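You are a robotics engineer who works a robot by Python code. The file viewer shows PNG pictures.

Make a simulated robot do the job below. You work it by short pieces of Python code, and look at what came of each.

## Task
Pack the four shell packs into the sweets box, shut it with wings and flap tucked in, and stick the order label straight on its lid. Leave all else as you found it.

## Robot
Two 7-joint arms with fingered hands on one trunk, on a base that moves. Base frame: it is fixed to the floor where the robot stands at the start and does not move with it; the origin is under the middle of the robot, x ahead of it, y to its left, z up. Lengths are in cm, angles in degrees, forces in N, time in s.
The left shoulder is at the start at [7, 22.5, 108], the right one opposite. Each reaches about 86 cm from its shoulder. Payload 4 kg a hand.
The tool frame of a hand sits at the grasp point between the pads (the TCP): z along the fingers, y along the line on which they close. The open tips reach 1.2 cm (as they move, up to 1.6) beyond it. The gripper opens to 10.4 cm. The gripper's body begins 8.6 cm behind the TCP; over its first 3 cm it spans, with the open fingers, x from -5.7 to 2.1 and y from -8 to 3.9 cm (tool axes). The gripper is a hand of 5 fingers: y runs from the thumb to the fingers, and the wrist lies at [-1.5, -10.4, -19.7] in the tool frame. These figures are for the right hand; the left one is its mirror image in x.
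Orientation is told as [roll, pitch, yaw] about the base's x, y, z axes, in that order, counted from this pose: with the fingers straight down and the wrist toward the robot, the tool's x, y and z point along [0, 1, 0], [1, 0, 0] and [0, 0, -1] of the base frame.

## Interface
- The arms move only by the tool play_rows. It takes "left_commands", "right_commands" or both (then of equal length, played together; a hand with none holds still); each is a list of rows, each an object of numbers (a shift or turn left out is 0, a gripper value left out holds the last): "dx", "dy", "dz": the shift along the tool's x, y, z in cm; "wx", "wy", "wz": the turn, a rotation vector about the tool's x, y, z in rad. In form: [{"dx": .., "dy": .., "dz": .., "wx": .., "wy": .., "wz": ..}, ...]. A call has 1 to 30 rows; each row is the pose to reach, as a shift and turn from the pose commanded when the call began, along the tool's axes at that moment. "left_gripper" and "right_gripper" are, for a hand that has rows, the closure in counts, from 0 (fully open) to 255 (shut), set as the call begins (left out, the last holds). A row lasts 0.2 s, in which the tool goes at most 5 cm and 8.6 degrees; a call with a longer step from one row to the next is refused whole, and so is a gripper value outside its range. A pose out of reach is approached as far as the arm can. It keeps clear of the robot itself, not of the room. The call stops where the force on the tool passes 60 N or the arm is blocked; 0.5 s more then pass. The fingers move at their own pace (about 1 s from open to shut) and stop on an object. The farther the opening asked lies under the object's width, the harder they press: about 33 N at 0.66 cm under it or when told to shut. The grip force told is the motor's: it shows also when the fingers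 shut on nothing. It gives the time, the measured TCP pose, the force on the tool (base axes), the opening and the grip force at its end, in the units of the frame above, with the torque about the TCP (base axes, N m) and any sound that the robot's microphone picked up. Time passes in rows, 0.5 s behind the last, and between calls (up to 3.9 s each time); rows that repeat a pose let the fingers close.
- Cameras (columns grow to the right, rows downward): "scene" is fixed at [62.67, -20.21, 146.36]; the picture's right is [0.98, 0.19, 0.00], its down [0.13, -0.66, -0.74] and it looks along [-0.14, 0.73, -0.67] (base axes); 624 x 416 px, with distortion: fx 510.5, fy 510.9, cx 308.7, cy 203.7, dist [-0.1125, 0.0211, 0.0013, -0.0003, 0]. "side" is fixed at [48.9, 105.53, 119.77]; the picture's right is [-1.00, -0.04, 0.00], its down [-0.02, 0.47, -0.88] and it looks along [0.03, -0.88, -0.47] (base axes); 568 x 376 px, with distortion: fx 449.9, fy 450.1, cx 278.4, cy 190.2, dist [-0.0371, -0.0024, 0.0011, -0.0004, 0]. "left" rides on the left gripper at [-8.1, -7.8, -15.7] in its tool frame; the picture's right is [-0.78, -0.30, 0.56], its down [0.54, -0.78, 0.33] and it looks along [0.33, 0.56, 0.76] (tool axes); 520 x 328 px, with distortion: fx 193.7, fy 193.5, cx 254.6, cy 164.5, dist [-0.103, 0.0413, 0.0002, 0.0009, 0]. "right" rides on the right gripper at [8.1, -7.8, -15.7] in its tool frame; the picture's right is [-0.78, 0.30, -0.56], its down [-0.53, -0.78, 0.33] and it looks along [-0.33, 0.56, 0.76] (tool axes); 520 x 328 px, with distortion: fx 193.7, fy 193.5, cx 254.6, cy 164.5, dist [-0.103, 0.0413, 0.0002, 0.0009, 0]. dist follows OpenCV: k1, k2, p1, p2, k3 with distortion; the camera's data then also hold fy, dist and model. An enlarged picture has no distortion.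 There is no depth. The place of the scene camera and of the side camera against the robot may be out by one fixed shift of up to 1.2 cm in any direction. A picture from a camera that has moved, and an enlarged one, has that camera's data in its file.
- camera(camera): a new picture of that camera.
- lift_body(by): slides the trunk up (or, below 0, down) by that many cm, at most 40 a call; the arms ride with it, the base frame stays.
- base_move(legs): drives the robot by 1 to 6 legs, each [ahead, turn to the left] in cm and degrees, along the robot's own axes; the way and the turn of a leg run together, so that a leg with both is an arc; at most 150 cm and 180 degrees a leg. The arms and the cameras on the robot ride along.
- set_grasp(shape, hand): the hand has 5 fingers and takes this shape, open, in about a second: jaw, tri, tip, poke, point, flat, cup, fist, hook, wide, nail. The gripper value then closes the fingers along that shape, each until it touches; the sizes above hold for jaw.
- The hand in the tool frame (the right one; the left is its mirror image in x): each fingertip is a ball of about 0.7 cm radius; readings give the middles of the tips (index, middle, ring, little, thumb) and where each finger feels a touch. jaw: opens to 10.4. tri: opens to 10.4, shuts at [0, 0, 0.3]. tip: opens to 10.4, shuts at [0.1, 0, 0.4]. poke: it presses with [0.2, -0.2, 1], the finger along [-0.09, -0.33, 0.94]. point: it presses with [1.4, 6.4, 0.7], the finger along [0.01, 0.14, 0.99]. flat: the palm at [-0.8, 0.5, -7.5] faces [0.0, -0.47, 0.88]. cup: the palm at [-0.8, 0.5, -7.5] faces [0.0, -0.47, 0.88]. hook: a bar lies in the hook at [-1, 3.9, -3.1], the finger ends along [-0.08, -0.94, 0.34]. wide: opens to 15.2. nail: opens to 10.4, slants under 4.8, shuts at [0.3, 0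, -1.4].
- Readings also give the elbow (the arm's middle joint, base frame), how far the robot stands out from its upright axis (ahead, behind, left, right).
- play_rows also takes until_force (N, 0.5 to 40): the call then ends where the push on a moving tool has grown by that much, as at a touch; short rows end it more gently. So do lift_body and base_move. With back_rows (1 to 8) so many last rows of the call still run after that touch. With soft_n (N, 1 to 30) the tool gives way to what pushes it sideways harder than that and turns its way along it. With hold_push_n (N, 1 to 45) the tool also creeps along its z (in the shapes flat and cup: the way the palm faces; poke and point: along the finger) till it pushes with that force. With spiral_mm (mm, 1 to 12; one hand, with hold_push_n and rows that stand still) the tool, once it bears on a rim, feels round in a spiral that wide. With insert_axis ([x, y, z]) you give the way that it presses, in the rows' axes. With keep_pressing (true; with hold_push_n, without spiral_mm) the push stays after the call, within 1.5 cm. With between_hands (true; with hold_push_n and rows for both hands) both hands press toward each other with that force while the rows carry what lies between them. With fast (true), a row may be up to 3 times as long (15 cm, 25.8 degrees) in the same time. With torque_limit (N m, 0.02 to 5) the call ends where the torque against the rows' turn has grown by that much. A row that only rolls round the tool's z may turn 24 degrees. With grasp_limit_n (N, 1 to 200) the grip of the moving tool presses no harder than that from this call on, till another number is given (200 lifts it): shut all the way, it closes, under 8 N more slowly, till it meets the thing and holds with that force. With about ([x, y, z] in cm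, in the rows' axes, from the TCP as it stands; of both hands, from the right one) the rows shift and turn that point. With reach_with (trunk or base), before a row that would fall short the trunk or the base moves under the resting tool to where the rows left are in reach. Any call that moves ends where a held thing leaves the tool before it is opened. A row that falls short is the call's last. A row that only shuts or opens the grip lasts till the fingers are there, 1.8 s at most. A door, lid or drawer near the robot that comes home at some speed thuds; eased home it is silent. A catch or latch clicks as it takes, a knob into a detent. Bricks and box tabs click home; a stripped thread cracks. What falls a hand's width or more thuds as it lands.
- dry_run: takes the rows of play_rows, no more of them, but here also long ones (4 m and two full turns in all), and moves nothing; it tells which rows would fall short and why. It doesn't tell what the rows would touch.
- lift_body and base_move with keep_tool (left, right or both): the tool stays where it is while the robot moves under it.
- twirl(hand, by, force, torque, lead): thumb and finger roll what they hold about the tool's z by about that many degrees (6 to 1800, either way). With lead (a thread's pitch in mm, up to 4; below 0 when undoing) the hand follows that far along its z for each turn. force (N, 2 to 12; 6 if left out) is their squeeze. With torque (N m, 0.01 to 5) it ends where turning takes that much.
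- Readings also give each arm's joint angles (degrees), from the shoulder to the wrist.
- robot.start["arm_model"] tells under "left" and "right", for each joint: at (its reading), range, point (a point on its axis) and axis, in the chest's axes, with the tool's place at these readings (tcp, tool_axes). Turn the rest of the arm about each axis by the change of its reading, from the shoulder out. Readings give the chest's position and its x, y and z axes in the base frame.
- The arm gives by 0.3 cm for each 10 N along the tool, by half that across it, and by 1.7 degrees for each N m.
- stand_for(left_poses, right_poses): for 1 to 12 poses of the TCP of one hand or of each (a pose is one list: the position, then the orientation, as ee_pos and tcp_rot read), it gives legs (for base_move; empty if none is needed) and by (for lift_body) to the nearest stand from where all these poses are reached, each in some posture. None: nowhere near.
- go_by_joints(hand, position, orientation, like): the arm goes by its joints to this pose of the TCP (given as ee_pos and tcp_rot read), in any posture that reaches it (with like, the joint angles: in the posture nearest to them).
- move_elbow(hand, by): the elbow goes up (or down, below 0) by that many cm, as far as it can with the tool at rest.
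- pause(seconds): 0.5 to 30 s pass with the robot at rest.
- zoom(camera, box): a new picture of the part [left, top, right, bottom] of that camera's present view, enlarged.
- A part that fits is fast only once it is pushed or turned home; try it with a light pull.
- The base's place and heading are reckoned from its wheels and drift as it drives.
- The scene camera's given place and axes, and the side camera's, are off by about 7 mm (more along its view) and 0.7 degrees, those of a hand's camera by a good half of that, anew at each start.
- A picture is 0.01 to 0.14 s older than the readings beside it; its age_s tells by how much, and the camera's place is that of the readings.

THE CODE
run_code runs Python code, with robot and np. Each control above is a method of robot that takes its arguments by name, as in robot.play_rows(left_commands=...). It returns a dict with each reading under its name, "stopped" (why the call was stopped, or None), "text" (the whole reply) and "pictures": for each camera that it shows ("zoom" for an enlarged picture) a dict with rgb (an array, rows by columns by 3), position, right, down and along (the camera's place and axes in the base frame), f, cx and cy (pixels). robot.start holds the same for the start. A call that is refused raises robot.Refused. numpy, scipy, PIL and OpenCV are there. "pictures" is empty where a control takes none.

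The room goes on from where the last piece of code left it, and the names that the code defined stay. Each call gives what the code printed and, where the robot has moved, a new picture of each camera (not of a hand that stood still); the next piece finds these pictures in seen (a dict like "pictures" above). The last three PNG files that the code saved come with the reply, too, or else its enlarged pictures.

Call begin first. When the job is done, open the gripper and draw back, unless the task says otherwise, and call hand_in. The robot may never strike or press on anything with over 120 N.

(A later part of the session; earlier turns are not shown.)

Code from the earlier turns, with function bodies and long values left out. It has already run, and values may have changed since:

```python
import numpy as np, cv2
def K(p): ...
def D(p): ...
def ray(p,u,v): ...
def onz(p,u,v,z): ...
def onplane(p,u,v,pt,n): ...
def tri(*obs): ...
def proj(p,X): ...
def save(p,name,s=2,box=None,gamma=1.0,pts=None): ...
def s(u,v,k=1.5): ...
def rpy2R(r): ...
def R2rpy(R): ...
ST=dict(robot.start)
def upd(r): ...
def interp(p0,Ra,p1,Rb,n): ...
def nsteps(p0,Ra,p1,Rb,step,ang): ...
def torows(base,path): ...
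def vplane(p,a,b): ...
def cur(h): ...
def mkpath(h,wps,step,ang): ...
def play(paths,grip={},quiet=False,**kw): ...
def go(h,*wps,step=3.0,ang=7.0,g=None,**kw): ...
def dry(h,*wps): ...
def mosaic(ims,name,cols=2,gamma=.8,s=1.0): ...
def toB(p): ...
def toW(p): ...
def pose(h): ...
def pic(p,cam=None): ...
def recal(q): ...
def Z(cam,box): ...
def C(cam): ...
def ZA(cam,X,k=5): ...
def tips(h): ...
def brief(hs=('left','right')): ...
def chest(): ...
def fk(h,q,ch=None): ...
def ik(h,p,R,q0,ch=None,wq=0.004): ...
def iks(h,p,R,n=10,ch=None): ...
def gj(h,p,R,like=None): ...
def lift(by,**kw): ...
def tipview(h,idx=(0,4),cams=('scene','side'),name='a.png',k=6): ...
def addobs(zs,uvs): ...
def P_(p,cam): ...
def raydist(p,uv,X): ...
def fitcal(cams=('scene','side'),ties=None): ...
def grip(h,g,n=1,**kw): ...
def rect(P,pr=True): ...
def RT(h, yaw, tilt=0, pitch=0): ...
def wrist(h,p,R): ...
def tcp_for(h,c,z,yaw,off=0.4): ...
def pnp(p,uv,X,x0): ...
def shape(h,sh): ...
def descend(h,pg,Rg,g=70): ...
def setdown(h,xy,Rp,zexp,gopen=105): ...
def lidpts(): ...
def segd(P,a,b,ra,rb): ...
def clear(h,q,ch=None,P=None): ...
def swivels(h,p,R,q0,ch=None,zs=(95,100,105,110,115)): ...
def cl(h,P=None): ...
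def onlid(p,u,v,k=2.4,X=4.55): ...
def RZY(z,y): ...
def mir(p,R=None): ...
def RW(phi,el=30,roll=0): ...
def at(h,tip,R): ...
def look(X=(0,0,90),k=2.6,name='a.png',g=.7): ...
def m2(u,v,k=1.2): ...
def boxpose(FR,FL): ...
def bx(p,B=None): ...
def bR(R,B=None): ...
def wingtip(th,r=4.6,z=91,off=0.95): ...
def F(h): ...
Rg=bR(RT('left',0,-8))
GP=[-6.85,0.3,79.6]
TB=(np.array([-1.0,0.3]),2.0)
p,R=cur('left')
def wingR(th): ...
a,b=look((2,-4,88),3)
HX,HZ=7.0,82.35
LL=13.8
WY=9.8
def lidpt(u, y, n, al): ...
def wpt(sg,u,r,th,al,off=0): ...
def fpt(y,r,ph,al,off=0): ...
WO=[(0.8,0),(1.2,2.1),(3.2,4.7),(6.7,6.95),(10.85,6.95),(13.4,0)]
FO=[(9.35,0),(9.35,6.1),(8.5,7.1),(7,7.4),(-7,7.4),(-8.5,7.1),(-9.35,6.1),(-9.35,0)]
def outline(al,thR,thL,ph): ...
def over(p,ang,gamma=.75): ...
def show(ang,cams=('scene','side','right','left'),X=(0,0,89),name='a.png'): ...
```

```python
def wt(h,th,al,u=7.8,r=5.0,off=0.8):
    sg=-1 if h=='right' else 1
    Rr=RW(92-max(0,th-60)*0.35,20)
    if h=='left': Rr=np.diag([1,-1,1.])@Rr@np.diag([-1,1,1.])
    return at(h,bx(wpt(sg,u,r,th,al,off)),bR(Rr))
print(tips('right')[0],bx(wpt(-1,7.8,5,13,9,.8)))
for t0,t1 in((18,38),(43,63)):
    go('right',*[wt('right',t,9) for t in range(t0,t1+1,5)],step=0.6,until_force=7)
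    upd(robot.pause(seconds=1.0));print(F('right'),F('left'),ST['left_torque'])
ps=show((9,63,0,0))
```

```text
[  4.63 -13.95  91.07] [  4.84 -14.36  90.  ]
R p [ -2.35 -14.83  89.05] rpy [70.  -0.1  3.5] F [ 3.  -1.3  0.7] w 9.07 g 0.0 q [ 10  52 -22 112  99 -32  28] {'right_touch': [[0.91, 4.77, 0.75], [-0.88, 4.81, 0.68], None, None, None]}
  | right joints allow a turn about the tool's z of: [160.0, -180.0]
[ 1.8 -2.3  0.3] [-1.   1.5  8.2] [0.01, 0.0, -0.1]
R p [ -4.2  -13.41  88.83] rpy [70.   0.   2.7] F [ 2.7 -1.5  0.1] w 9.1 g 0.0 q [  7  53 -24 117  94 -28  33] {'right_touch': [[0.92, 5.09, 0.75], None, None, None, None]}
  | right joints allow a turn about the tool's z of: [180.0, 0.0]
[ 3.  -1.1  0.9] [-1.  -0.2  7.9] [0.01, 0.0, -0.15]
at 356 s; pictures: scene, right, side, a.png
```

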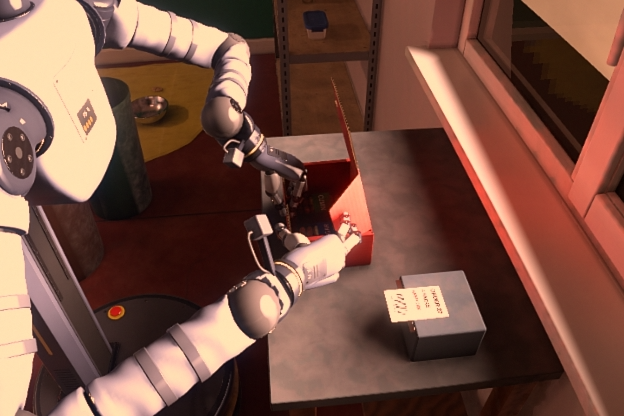

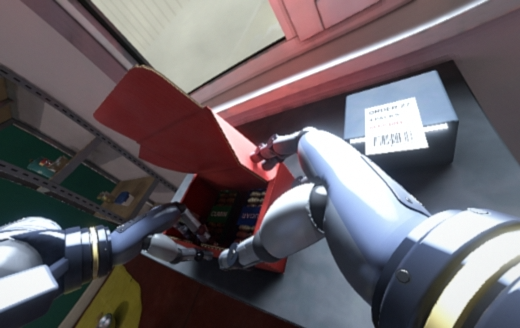

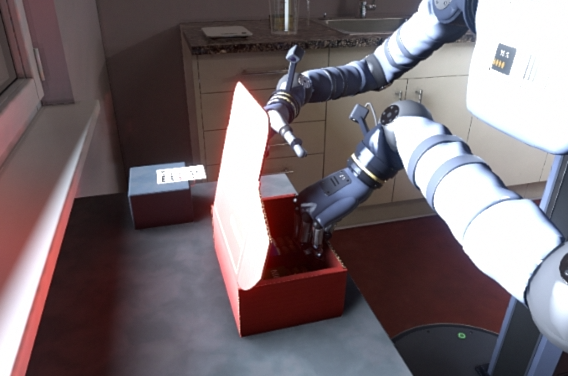

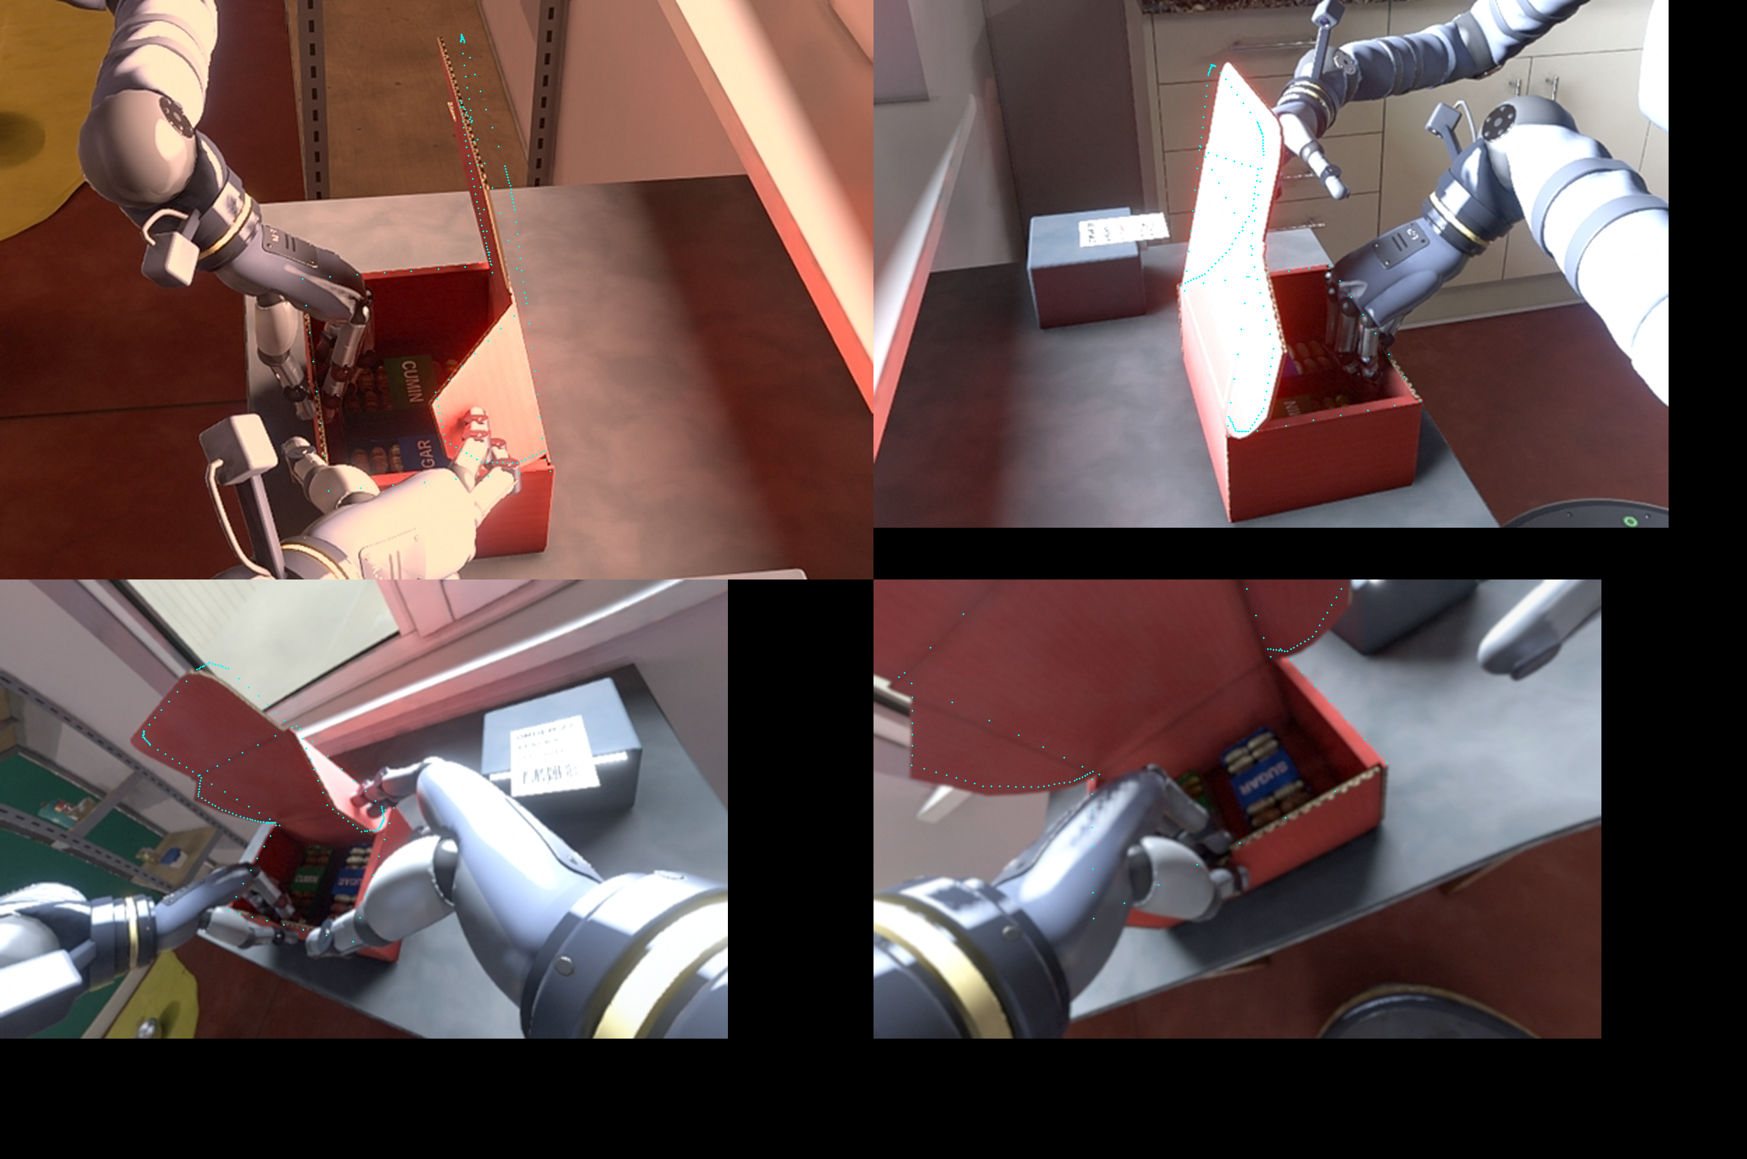

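```python
for t0,t1,al in((65,85,11),(90,105,9)):
    go('right',*[wt('right',t,al) for t in range(t0,t1+1,5)],step=0.6,until_force=7)
    upd(robot.pause(seconds=1.0));print(F('right'),F('left'),ST['left_torque'])
ps=show((9,105,0,0),cams=('scene','right'))
go('right',*[wt('right',t,5,off=1.0) for t in range(100,49,-5)],step=0.8)
ps=show((3,70,0,0),cams=('scene','right'),name='b.png')
```

```text
R p [ -5.41 -10.78  88.71] rpy [70.2 -0.3 -5. ] F [ 0.7 -0.6  0.5] w 9.09 g 0.1 q [  1  48 -22 125  60 -26  62] {'right_touch': [[1.15, 5.13, 0.87], None, None, None, None]}
  | right joints allow a turn about the tool's z of: [130.0, -10.0]
[ 1.1 -2.1  0.2] [-0.6 -1.2  7.1] [-0.01, 0.01, -0.12]
R p [-5.33 -8.54 88.76] rpy [ 70.1  -0.1 -12. ] F [ 0.5 -1.4 -0.1] w 9.04 g 0.1 q [ -4  35 -18 129  40 -36  72] {'right_touch': [[1.31, 5.72, 0.95], None, None, None, None]}
  | right joints allow a turn about the tool's z of: [120.0, -360.0]
[-1.  -1.   0.7] [-0.3  1.   6.6] [0.04, -0.01, -0.12]
R p [ -2.6  -14.37  89.41] rpy [69.8 -0.2  3.5] F [-0.9 -0.6 -0.6] w 9.08 g 0.1 q [ 12  55 -27 114 101 -28  29] {}
  | right joints allow a turn about the tool's z of: [180.0, -180.0]
at 365 s; pictures: scene, right, side, a.png, b.png
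```

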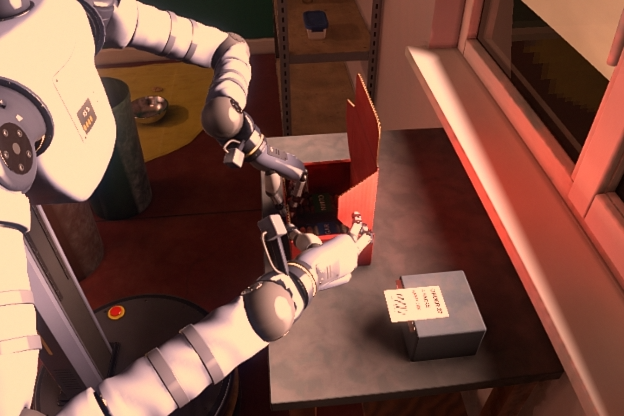

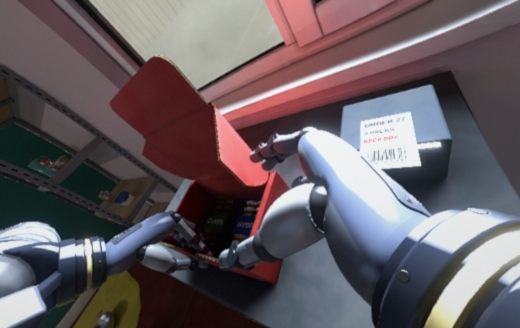

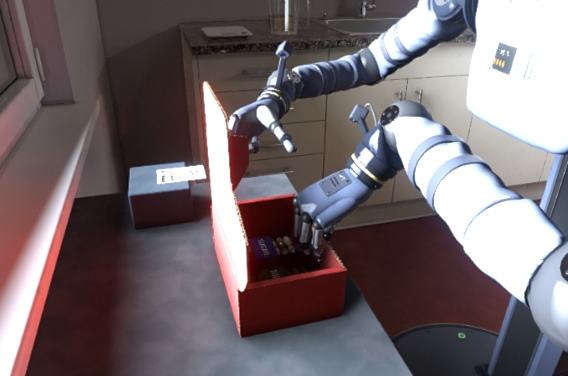

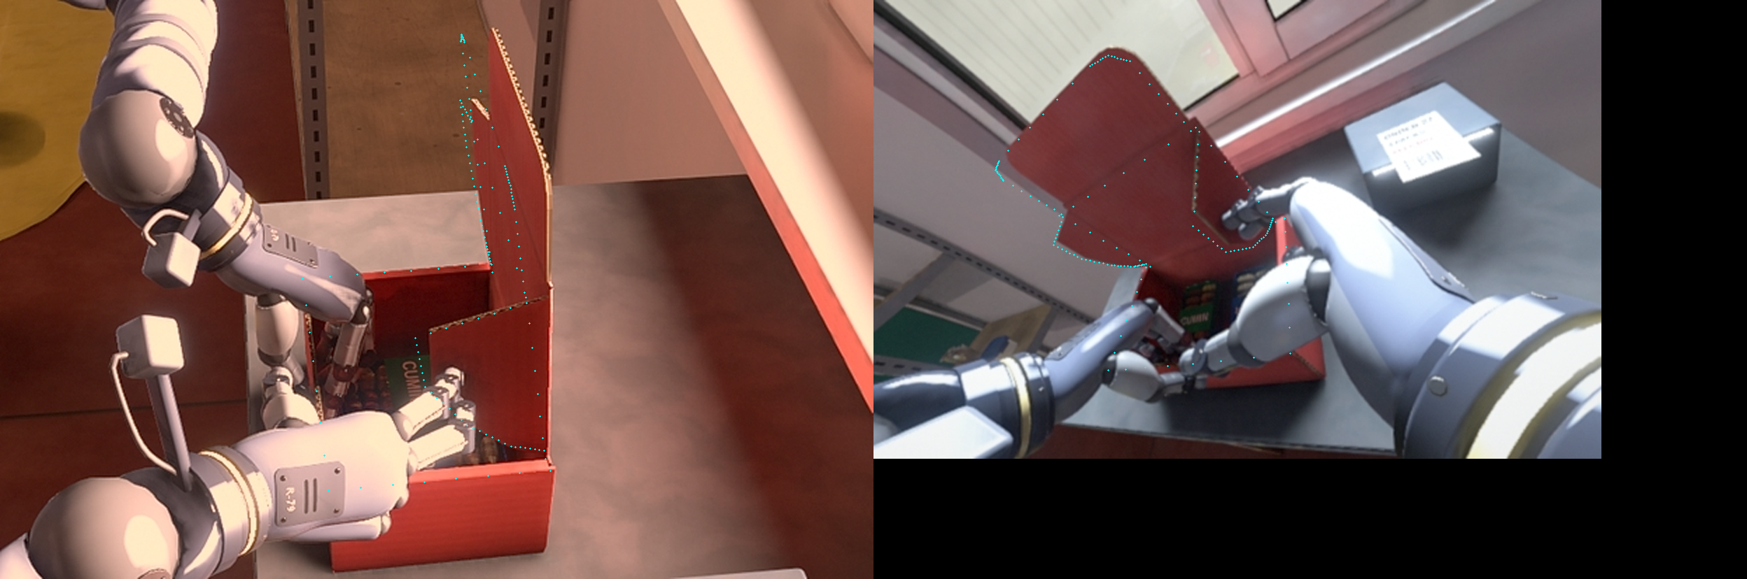

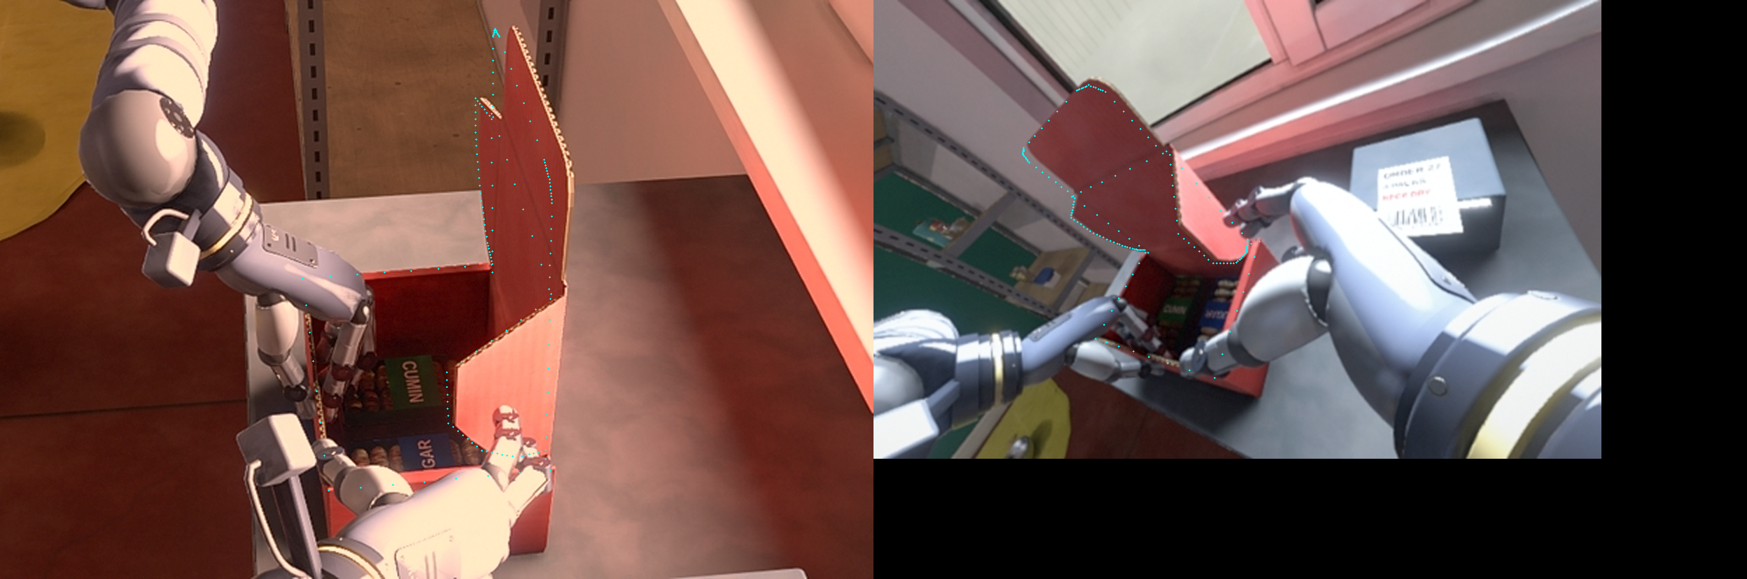

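```python
def wt(h,th,al,u=7.8,r=5.0,off=0.8):
    sg=-1 if h=='right' else 1
    Rr=RW(92-max(0,th-60)*0.13,20)
    if h=='left': Rr=np.diag([1,-1,1.])@Rr@np.diag([-1,1,1.])
    return at(h,bx(wpt(sg,u,r,th,al,off)),bR(Rr))
go('right',*[wt('right',t,np.interp(t,[60,90,135],[3,4,-3])) for t in range(60,136,5)],step=0.6,until_force=7)
upd(robot.pause(seconds=1.5));print(F('right'),F('left'),ST['left_torque'])
ps=show((-3,135,0,0),cams=('scene','right'))
go('right',*[wt('right',t,0,off=1.0) for t in range(130,74,-5)],step=0.8)
ps=show((0,100,0,0),cams=('scene','right'),name='b.png')
```

```text
R p [-2.84 -6.62 89.89] rpy [70.2  0.  -6.1] F [-0.1 -1.4  0. ] w 9.11 g 0.0 q [  9  39 -27 123  47 -33  72] {'right_touch': [[1.33, 5.8, 0.98], None, None, None, None]}
  | right joints allow a turn about the tool's z of: [120.0, -20.0]
[-0.9 -2.2  0.3] [2.  0.5 6.1] [0.0, -0.03, -0.07]
R p [ -3.43 -12.47  89.57] rpy [69.9 -0.2  1.7] F [-0.4 -0.4  0.1] w 9.1 g 0.1 q [ 15  58 -34 118  91 -21  40] {}
  | right joints allow a turn about the tool's z of: [0.0, 0.0]
at 374 s; pictures: scene, right, side, a.png, b.png
```

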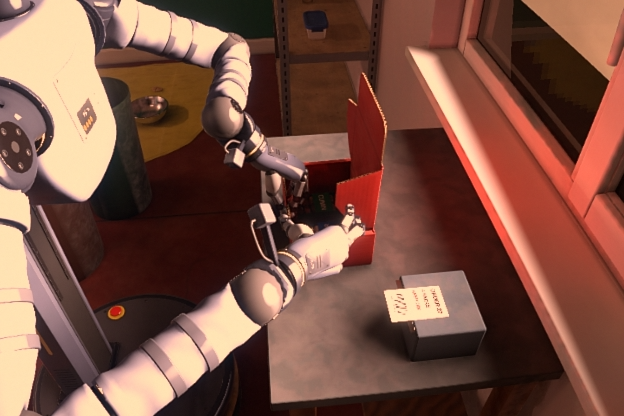

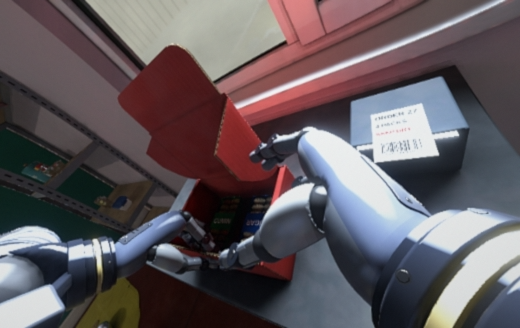

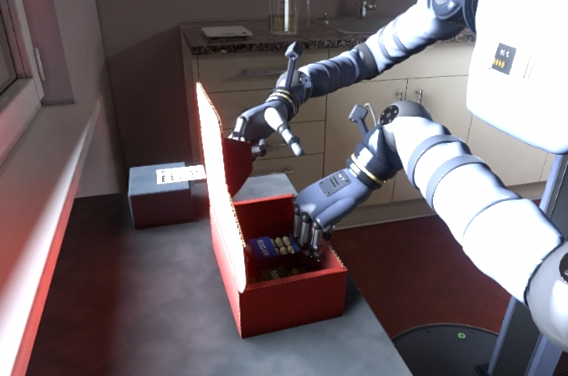

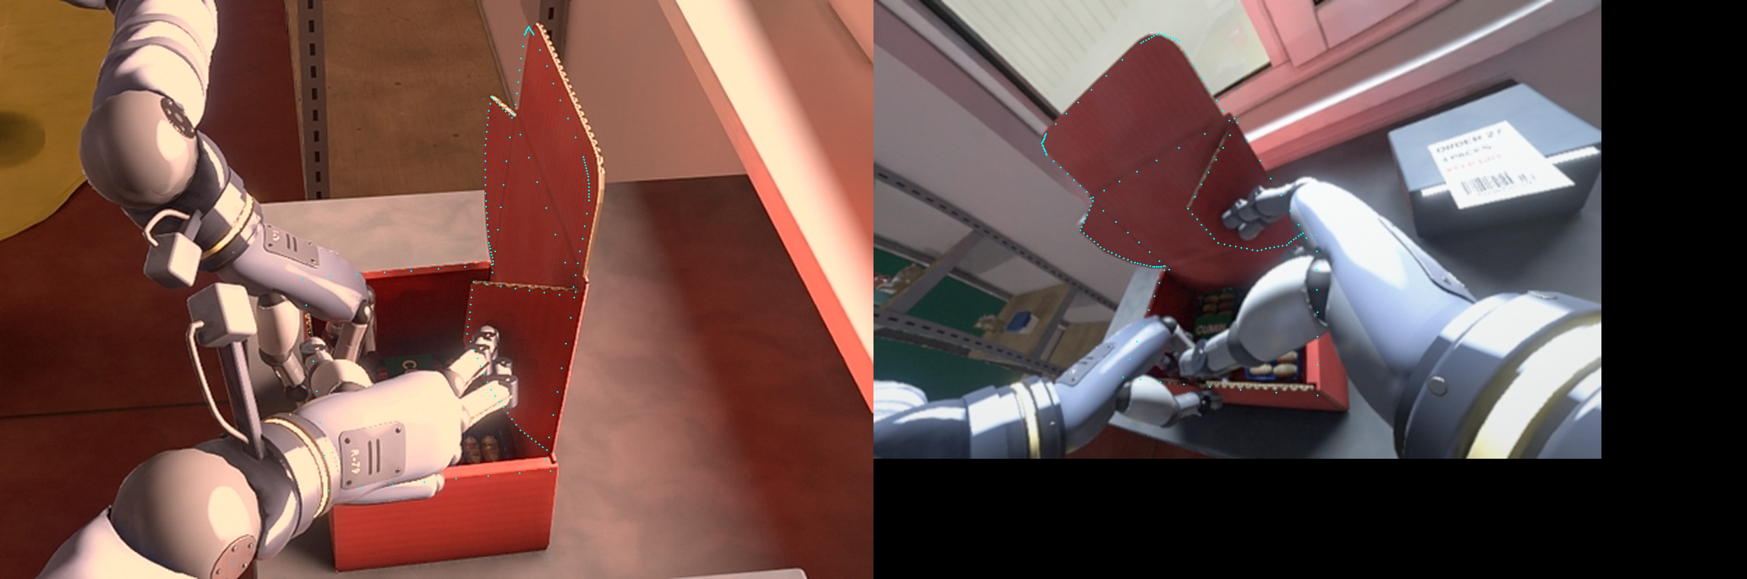

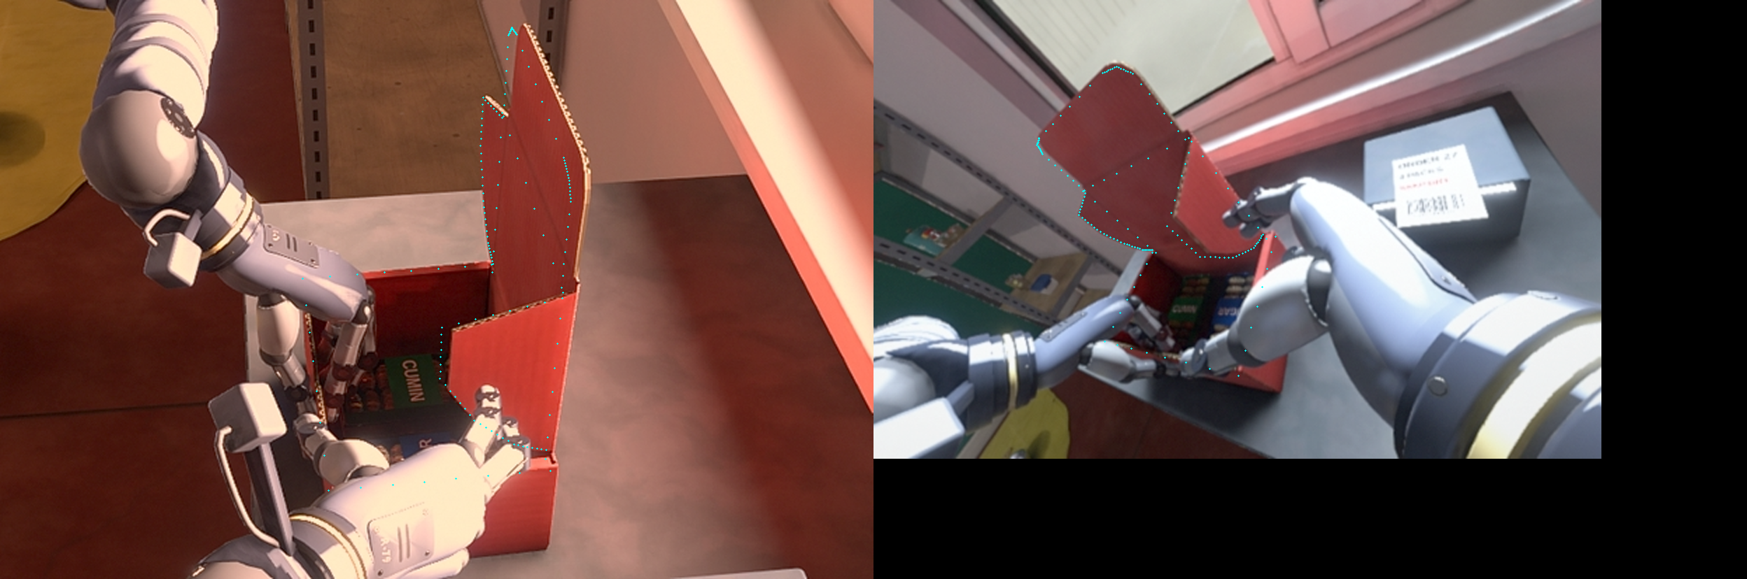

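```python
p,R=cur('right');go('right',(p+[0,-9,1],R),([-6,-30,95],R),step=2)
p,R=cur('left');go('left',(p+[0,0,0.45],R),step=0.15,quiet=True)
grip('left',150,n=5)
p,R=cur('left');go('left',(p+[0,0,7],R),step=1.2,quiet=True)
go('left',([-9,12,92],RT('left',-30)),([-8,30,96],RT('left',-55)))
shape('right','jaw')
a,b=look((-2,0,84),2.8)
GPR=[-6.85,-0.3,79.6];Rh=bR(RT('right',0,-8))
print(dry('right',([-9,-20,94],RT('right',40)),([-9,-6,90],RT('right',10,-8)),(bx(GPR)+[0,0,6],Rh),(bx(GPR),Rh)))
```

```text
R p [ -6.06 -29.92  95.16] rpy [69.9 -0.3  1.7] F [ 0.2 -1.1  0.3] w 9.1 g 0.1 q [-19  67  14 109 133 -44   7] {}
  | right joints allow a turn about the tool's z of: [150.0, -120.0]
L p [-7.94  0.31 79.42] rpy [-7.8 -0.1  1.9] F [-0.   0.5 -0.6] w 4.15 g 0.1 q [ 55  28 -84 124  21 -93  94] {}
  | left joints allow a turn about the tool's z of: [80.0, -80.0]
L p [-7.91 29.82 95.87] rpy [  0.4  -0.1 -55.1] F [-0.  -0.8  0.5] w 4.15 g 0.0 q [ 66  86 -59 120 106 -62 -24] {}
  | left joints allow a turn about the tool's z of: [170.0, -170.0]
every row is in reach
right fingertips at the last pose, as now bent (base frame): [[48.1, 50.3, 79.3], [48.9, 48.8, 79.1], [49.0, 47.1, 79.1], [49.0, 45.2, 80.6], [37.3, 46.1, 79.4]]
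at 385 s; pictures: scene, right, left, side, a.png
```

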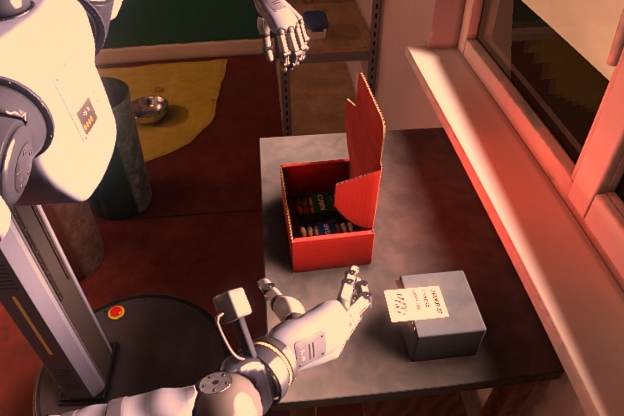

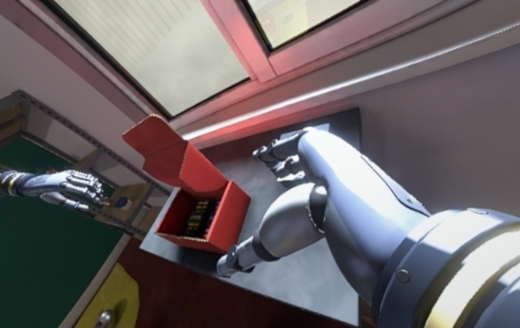

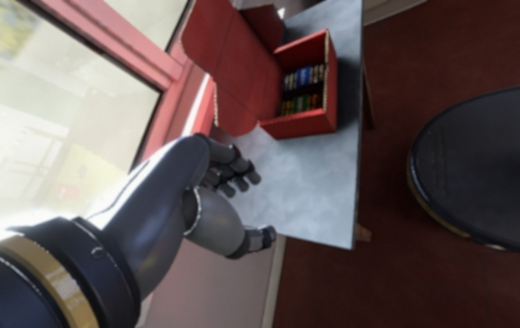

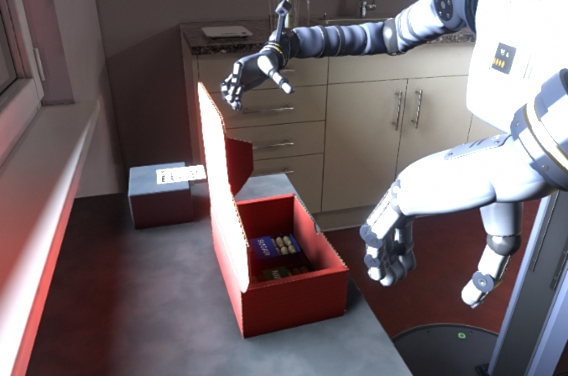

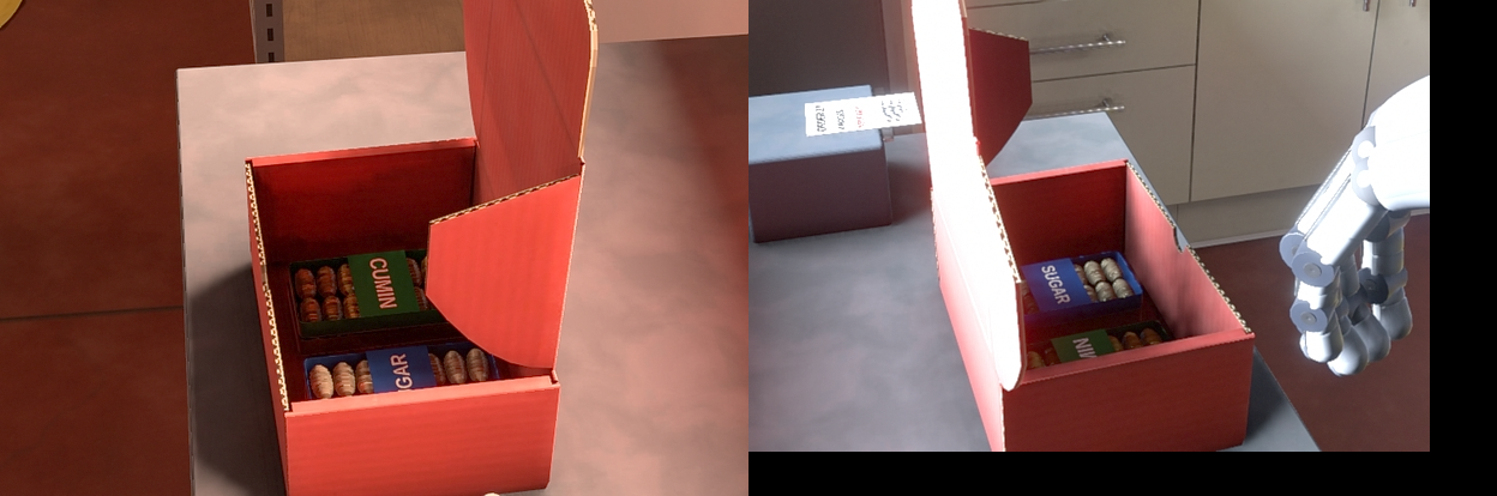

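```python
FR=tri((a,*m2(282,416)),(b,*m2(1129,159)));FL=tri((a,*m2(245,160)),(b,*m2(1255,337)));print(FR,FL)
BOX=boxpose(FR[0],FL[0]);Rh=bR(RT('right',0,-8))
grip('right',150,n=2,quiet=True)
go('right',([-11,-22,94],RT('right',50)),quiet=True)
q,e,m=ik('right',np.array([-12,-14,92.]),RT('right',20,-5),np.array([60,45,-75,134,40,-80,70.]));print(q,e,m)
go('right',([-12,-14,92],RT('right',20,-5)))
```

```text
(array([ -7.84, -10.81,  82.39]), [0.06, 0.06]) (array([-8.91, 10.95, 82.19]), [0.01, 0.01])
box centre [-1.23  0.42] yaw 2.8 width 21.79
[ 80.16  59.88 -83.03 144.    54.09 -73.12  68.79] 0.12529326178976183 2.842170943040401e-14
R p [-11.91 -13.93  92.05] rpy [ 5.   0.  20.1] F [-0.3 -0.7 -0.4] w 4.35 g 0.1 q [ 42  47 -40 144  50 -94  52] {}
  | right joints allow a turn about the tool's z of: [0.0, -240.0]
at 392 s; pictures: scene, right, side
```

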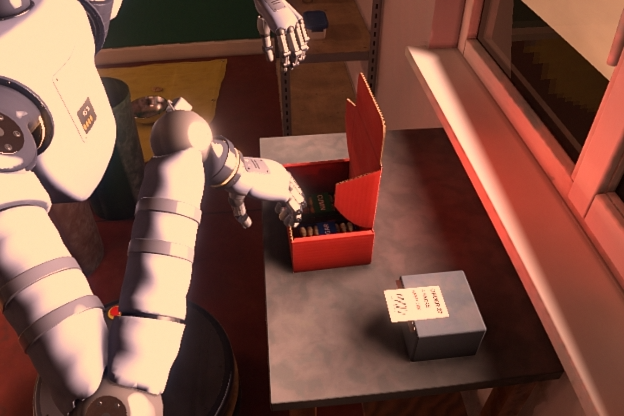

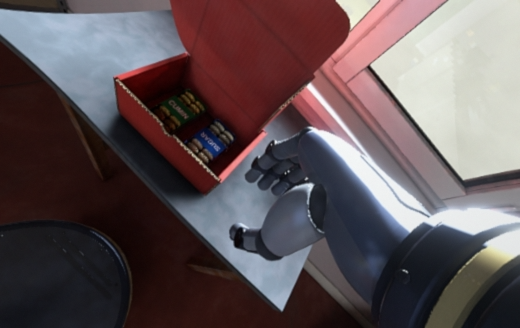

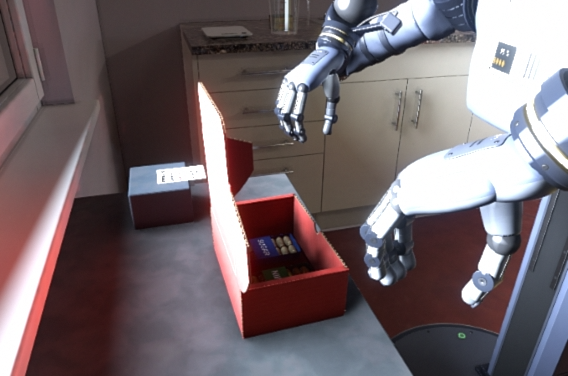

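```python
print(dry('right',(bx(GPR)+[-1,-1,7],Rh),(bx(GPR),Rh)))
go('right',(bx(GPR)+[-1,-1,7.5],Rh),(bx(GPR)+[0,0,5.5],Rh),step=2.5)
go('right',(bx(GPR),Rh),step=0.7,until_force=3)
assert not ST['stopped']
grip('right',255,n=8,grasp_limit_n=25)
TB=(np.array([-1.2,0.3]),0.6)
go('right',(bx(GPR,TB),bR(RT('right',0,-8),TB)),step=0.3,ang=0.7,until_force=8)
p,R=cur('right');go('right',(p-[0,0,0.4],R),step=0.1)
BOX=TB
def flapR(ph,al=0,sw=0):
    t=np.radians(ph+al);return bR(RZY([0,-1,0],[np.cos(t),0,np.sin(t)]))
for ph in(0,50,100):
    print(ph);iks('left',bx(fpt(7,5.4,ph,0)),flapR(ph),8)
ps=show((-2.5,99,0,0),cams=('scene','side','left'))
```

```text
every row is in reach
right fingertips at the last pose, as now bent (base frame): [[45.2, 49.4, 79.3], [45.8, 47.8, 79.1], [46.4, 46.3, 79.3], [47.2, 44.7, 80.2], [40.0, 47.0, 79.3]]
R p [-8.02 -0.2  85.11] rpy [7.7 0.  3. ] F [0.4 0.5 0. ] w 4.35 g 0.1 q [  43   18  -63  126   18 -104   72] {}
  | right joints allow a turn about the tool's z of: [20.0, -250.0]
R p [-8.08 -0.17 79.68] rpy [ 7.8 -0.1  3. ] F [-0.5 -0.  -0.2] w 4.35 g 0.0 q [ 39  21 -67 122  13 -95  73] {}
  | right joints allow a turn about the tool's z of: [30.0, -250.0]
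R p [-8.12 -0.14 79.72] rpy [ 7.8 -0.1  3.2] F [0.5 1.8 0.6] w 0.01 g 25.2 q [ 39  21 -67 122  13 -95  73] {'right_touch': [[0.45, 0.15, 0.35], [-1.01, 0.04, 0.29], [-2.74, -0.05, 0.04], [-4.3, -0.03, -1.18], [0.02, -0.31, 0.26]]}
  | right joints allow a turn about the tool's z of: [30.0, -250.0]
R p [-8.1  -0.02 79.7 ] rpy [ 7.9 -0.1  0.9] F [ 0.7 -0.1  0.2] w 0.01 g 24.9 q [ 38  20 -67 122  12 -96  74] {'right_touch': [[0.6, 0.01, 0.47], [-1.01, 0.02, 0.28], [-2.88, -0.07, 0.04], [-4.18, -0.07, -1.21], [0.02, -0.3, 0.37]]}
  | right joints allow a turn about the tool's z of: [20.0, -250.0]
R p [-8.1   0.   79.67] rpy [ 8.  -0.3  0.9] F [ 0.1 -1.2  7.4] w 0.01 g 24.9 q [ 38  20 -67 122  11 -96  74] {'right_touch': [[0.63, -0.07, 0.55], [-1.04, -0.03, 0.29], [-2.67, -0.04, -0.04], [-4.21, -0.08, -1.24], [-0.03, -0.33, 0.32]]}
  | right joints allow a turn about the tool's z of: [30.0, -250.0]
0
   left [  27   40  -27  107  -86   27 -131] margin 37 elbow [-30.  42.  91.]
   left [ 69  59 -86 107  61  11 105] margin 37 elbow [-26.  49. 106.]
   left [ 20  16  -3 107  78 -53  46] margin 37 elbow [-31.  31.  84.]
50
   left [ 46  52 -70  96  36  44  75] margin 48 elbow [-27.  46.  98.]
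   left [  62   53  -91   96 -129  -51 -114] margin 35 elbow [-25.  47. 103.]
   left [ 14   8   3  96 117 -59 -35] margin 31 elbow [-34.  26.  82.]
100
   left [ 46  37 -64  69  10  82  52] margin 33 elbow [-23.  40.  94.]
   left [ 26   8  -1  69 134 -93 -93] margin 22 elbow [-28.  26.  84.]
   left [  64   39  -98   69 -147  -88 -142] margin 17 elbow [-20.  41. 101.]
at 402 s; pictures: scene, right, side, a.png
```

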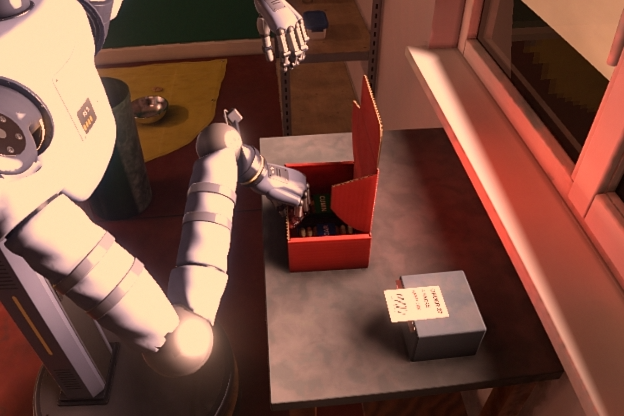

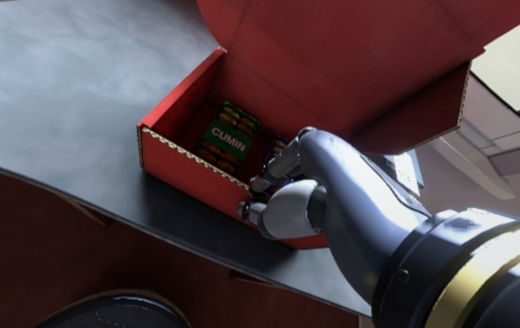

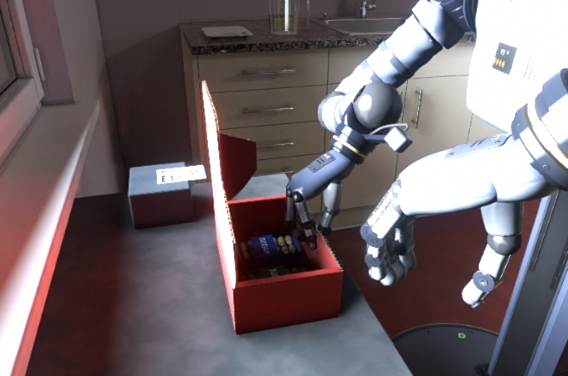

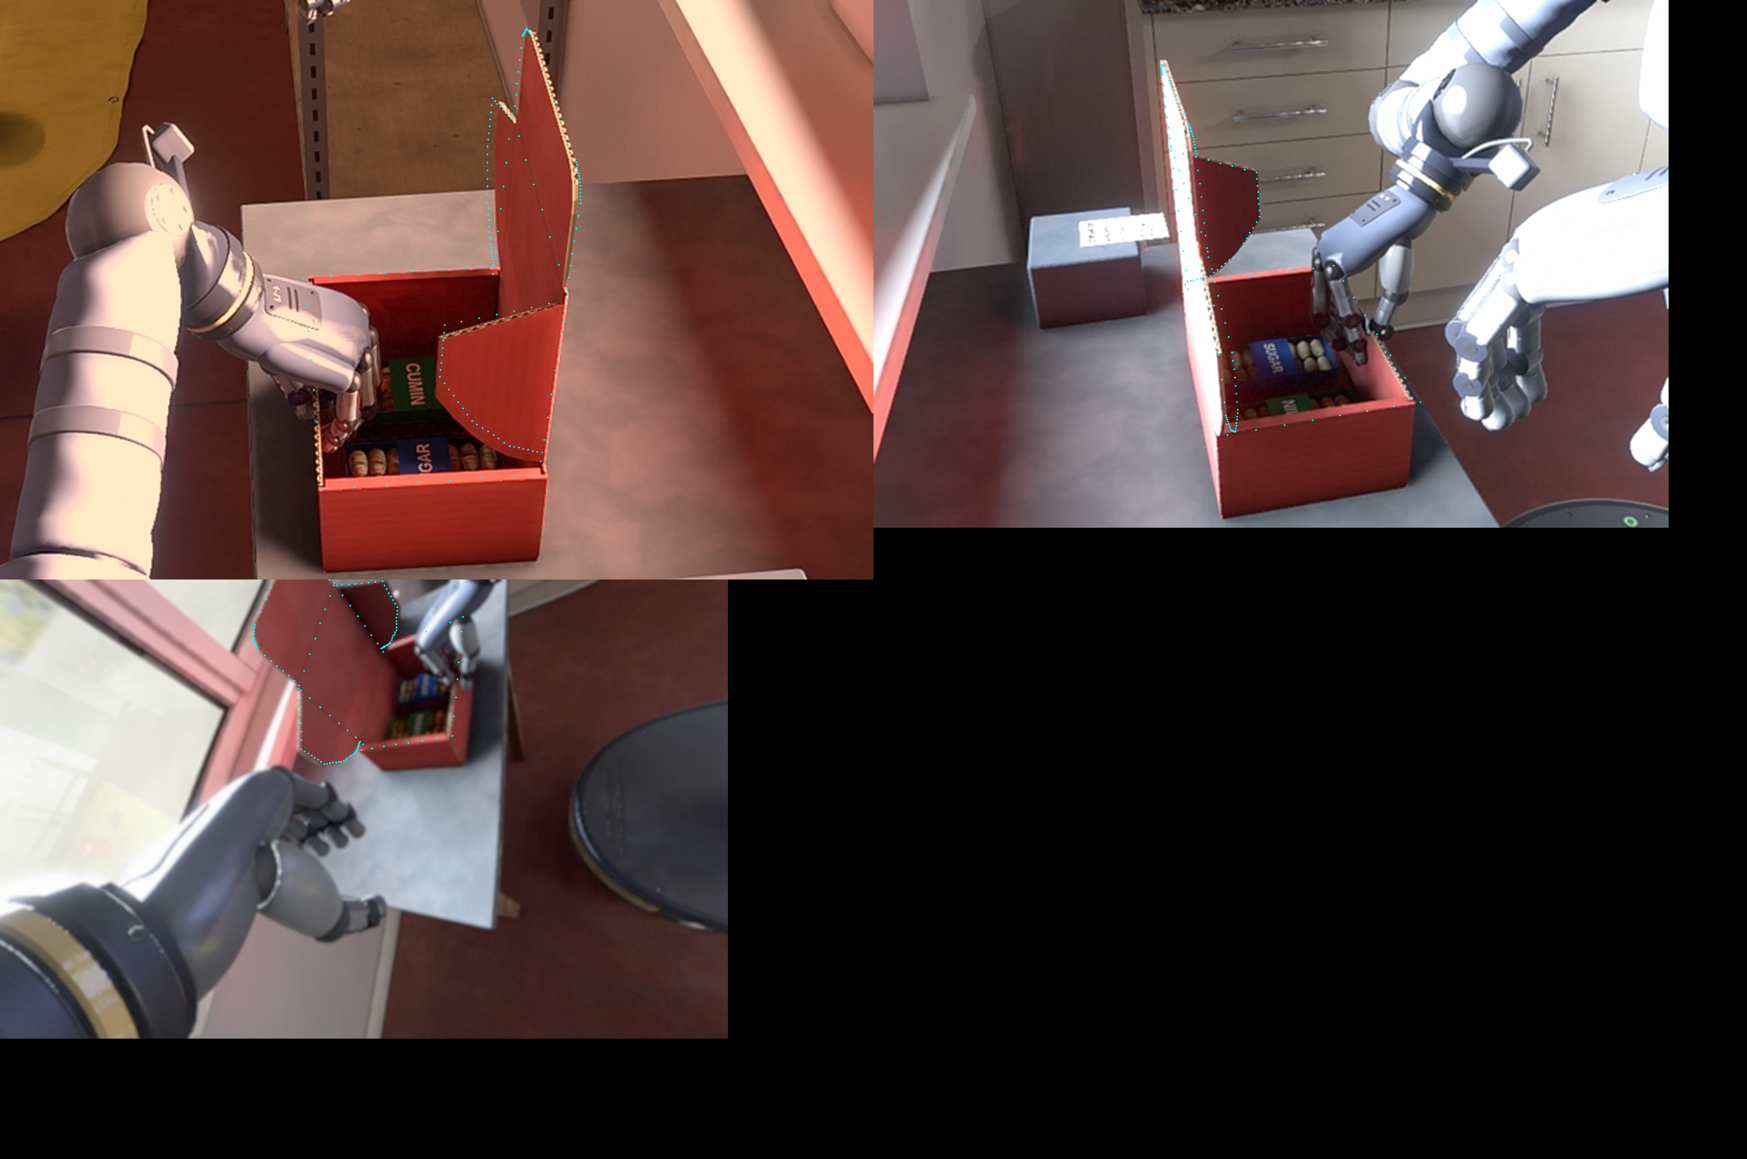

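```python
def m3(u,v):  # pixel of show() mosaic -> (picture index, u, v)
    u=(u+.5)/0.7/2-.5;v=(v+.5)/0.7/2-.5;return (u%624,v%414)
FR=onz(ps[0],*m3(317,490),82.3);FL=tri((ps[0],*m3(308,277)),(ps[1],*m3(1415,402)));print(FR,FL)
BOX=boxpose(FR,FL[0])
def flapR(ph,al=0,sw=20):
    t=np.radians(ph+al);rad=np.array([-np.sin(t),0,np.cos(t)]);w=np.radians(sw)
    return bR(RZY(np.array([0,-1.,0])*np.cos(w)-rad*np.sin(w),[np.cos(t),0,np.sin(t)]))
go('left',([-4,42,106],RT('left',-55)),quiet=True)
p=np.array([2,38,106.]);R=flapR(0,-2.5)
qs=np.array([69,59,-86,107,61,11,105.])
for ph in(0,30,60,100):
    o=iks('left',bx(fpt(6,5.5,ph,0)),flapR(ph),8);print()
iks('left',p,R,8)
```

```text
[ -8.57 -10.64  82.3 ] (array([-8.09, 11.05, 82.33]), [0.01, 0.01])
box centre [-1.18  0.05] yaw -1.3 width 21.69
   left [  59   54  -61  109  -99   24 -109] margin 35 elbow [-25.  47. 103.]
   left [ 59  54 -61 109  81 -24  71] margin 35 elbow [-25.  47. 103.]
   left [ 31  23 -12 109  66 -63  55] margin 35 elbow [-27.  34.  88.]

   left [  42   55  -53  114 -117    1 -124] margin 30 elbow [-29.  48.  98.]
   left [ 42  55 -54 114  59  -1  61] margin 30 elbow [-29.  48.  99.]
   left [ 17  23 -10 115  77 -40  18] margin 29 elbow [-33.  34.  84.]
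   left [  69   60  -88  114  -83  -15 -148] margin 24 elbow [-27.  49. 106.]

   left [ 44  55 -70 107  52  33  40] margin 37 elbow [-29.  48.  99.]
   left [  9  12  -3 107 110 -44 -46] margin 35 elbow [-37.  28.  81.]
   left [  45   55  -70  107 -127  -33 -141] margin 31 elbow [-29.  48.  99.]

   left [ 50  44 -82  83  35  71  22] margin 44 elbow [-24.  43.  97.]
   left [  15    3    3   83  131  -78 -101] margin 26 elbow [-33.  24.  81.]
   left [  50   44  -82   83 -145  -71 -158] margin 14 elbow [-24.  43.  97.]

   left [ 25  58  10  83 114 -78  25] margin 37 elbow [-35.  50.  98.]
   left [ -30  126  -14   83 -137  -64  -42] margin 21 elbow [-32.  49. 129.]
   left [  25   57   11   83  -67   79 -154] margin 18 elbow [-34.  50.  98.]
   left [ 127   21  134   83  -89 -100  -57] margin 13 elbow [-19.  35. 130.]
   left [ 138   82 -147   83   -8   54  172] margin 0 elbow [-38.  54. 116.]
at 403 s; pictures: scene, left, side
```

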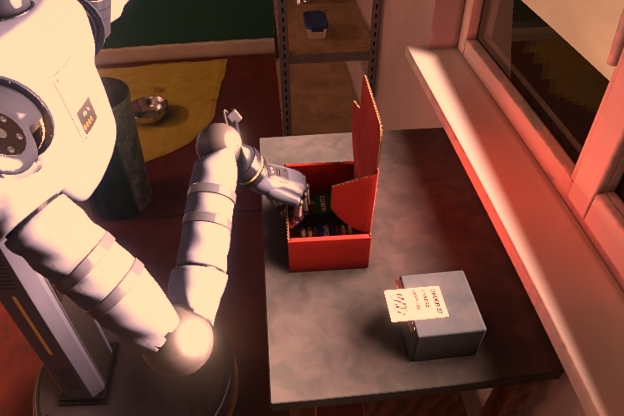

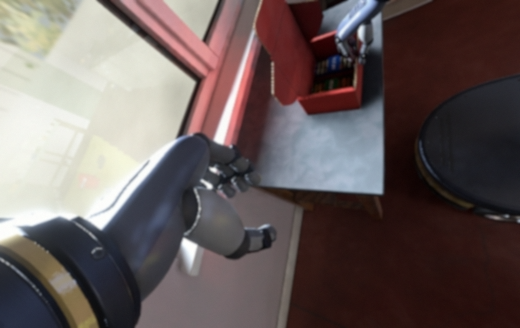

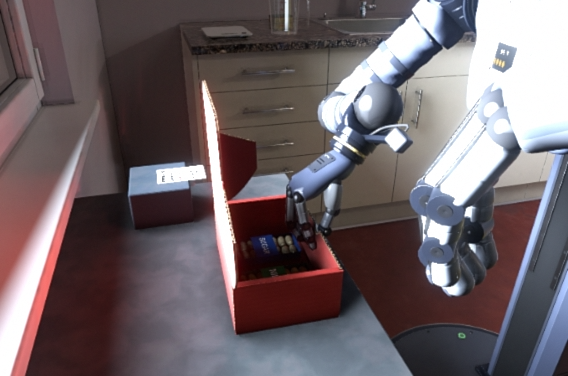

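```python
AL=-2.5
R=flapR(0,AL);pf=bx(fpt(6,5.5,0,AL))
print(dry('left',([3,34,106],R),(pf-R[:,2]*8,R),(pf,R),*[(bx(fpt(6,5.5,ph,AL)),flapR(ph,AL)) for ph in range(15,106,15)]))
go('left',([3,34,106],R),(pf-R[:,2]*8,R),g=165)
print(dry('left',(pf,R),*[(bx(fpt(6,5.5,ph,AL)),flapR(ph,AL)) for ph in range(7,106,7)]))
ps=show((AL,99,0,0),cams=('scene','side','left'),X=(2,2,95))
```

```text
every row is in reach
left fingertips at the last pose, as now bent (base frame): [[49.1, 55.6, 97.5], [50.4, 56.5, 97.9], [51.5, 57.8, 98.2], [52.0, 59.7, 98.7], [50.7, 56.3, 92.0]]
L p [  7.01  13.3  104.32] rpy [-69.9   2.5  -1.4] F [ 0.4 -0.2 -0.5] w 3.71 g 0.1 q [ 76  65 -76 104 119 -24  43] {}
  | left joints allow a turn about the tool's z of: [140.0, -160.0]
every row is in reach
left fingertips at the last pose, as now bent (base frame): [[49.1, 55.6, 97.3], [50.5, 56.5, 97.6], [51.5, 57.8, 97.9], [52.0, 59.8, 98.4], [50.6, 56.3, 92.3]]
at 408 s; pictures: scene, left, side, a.png
```

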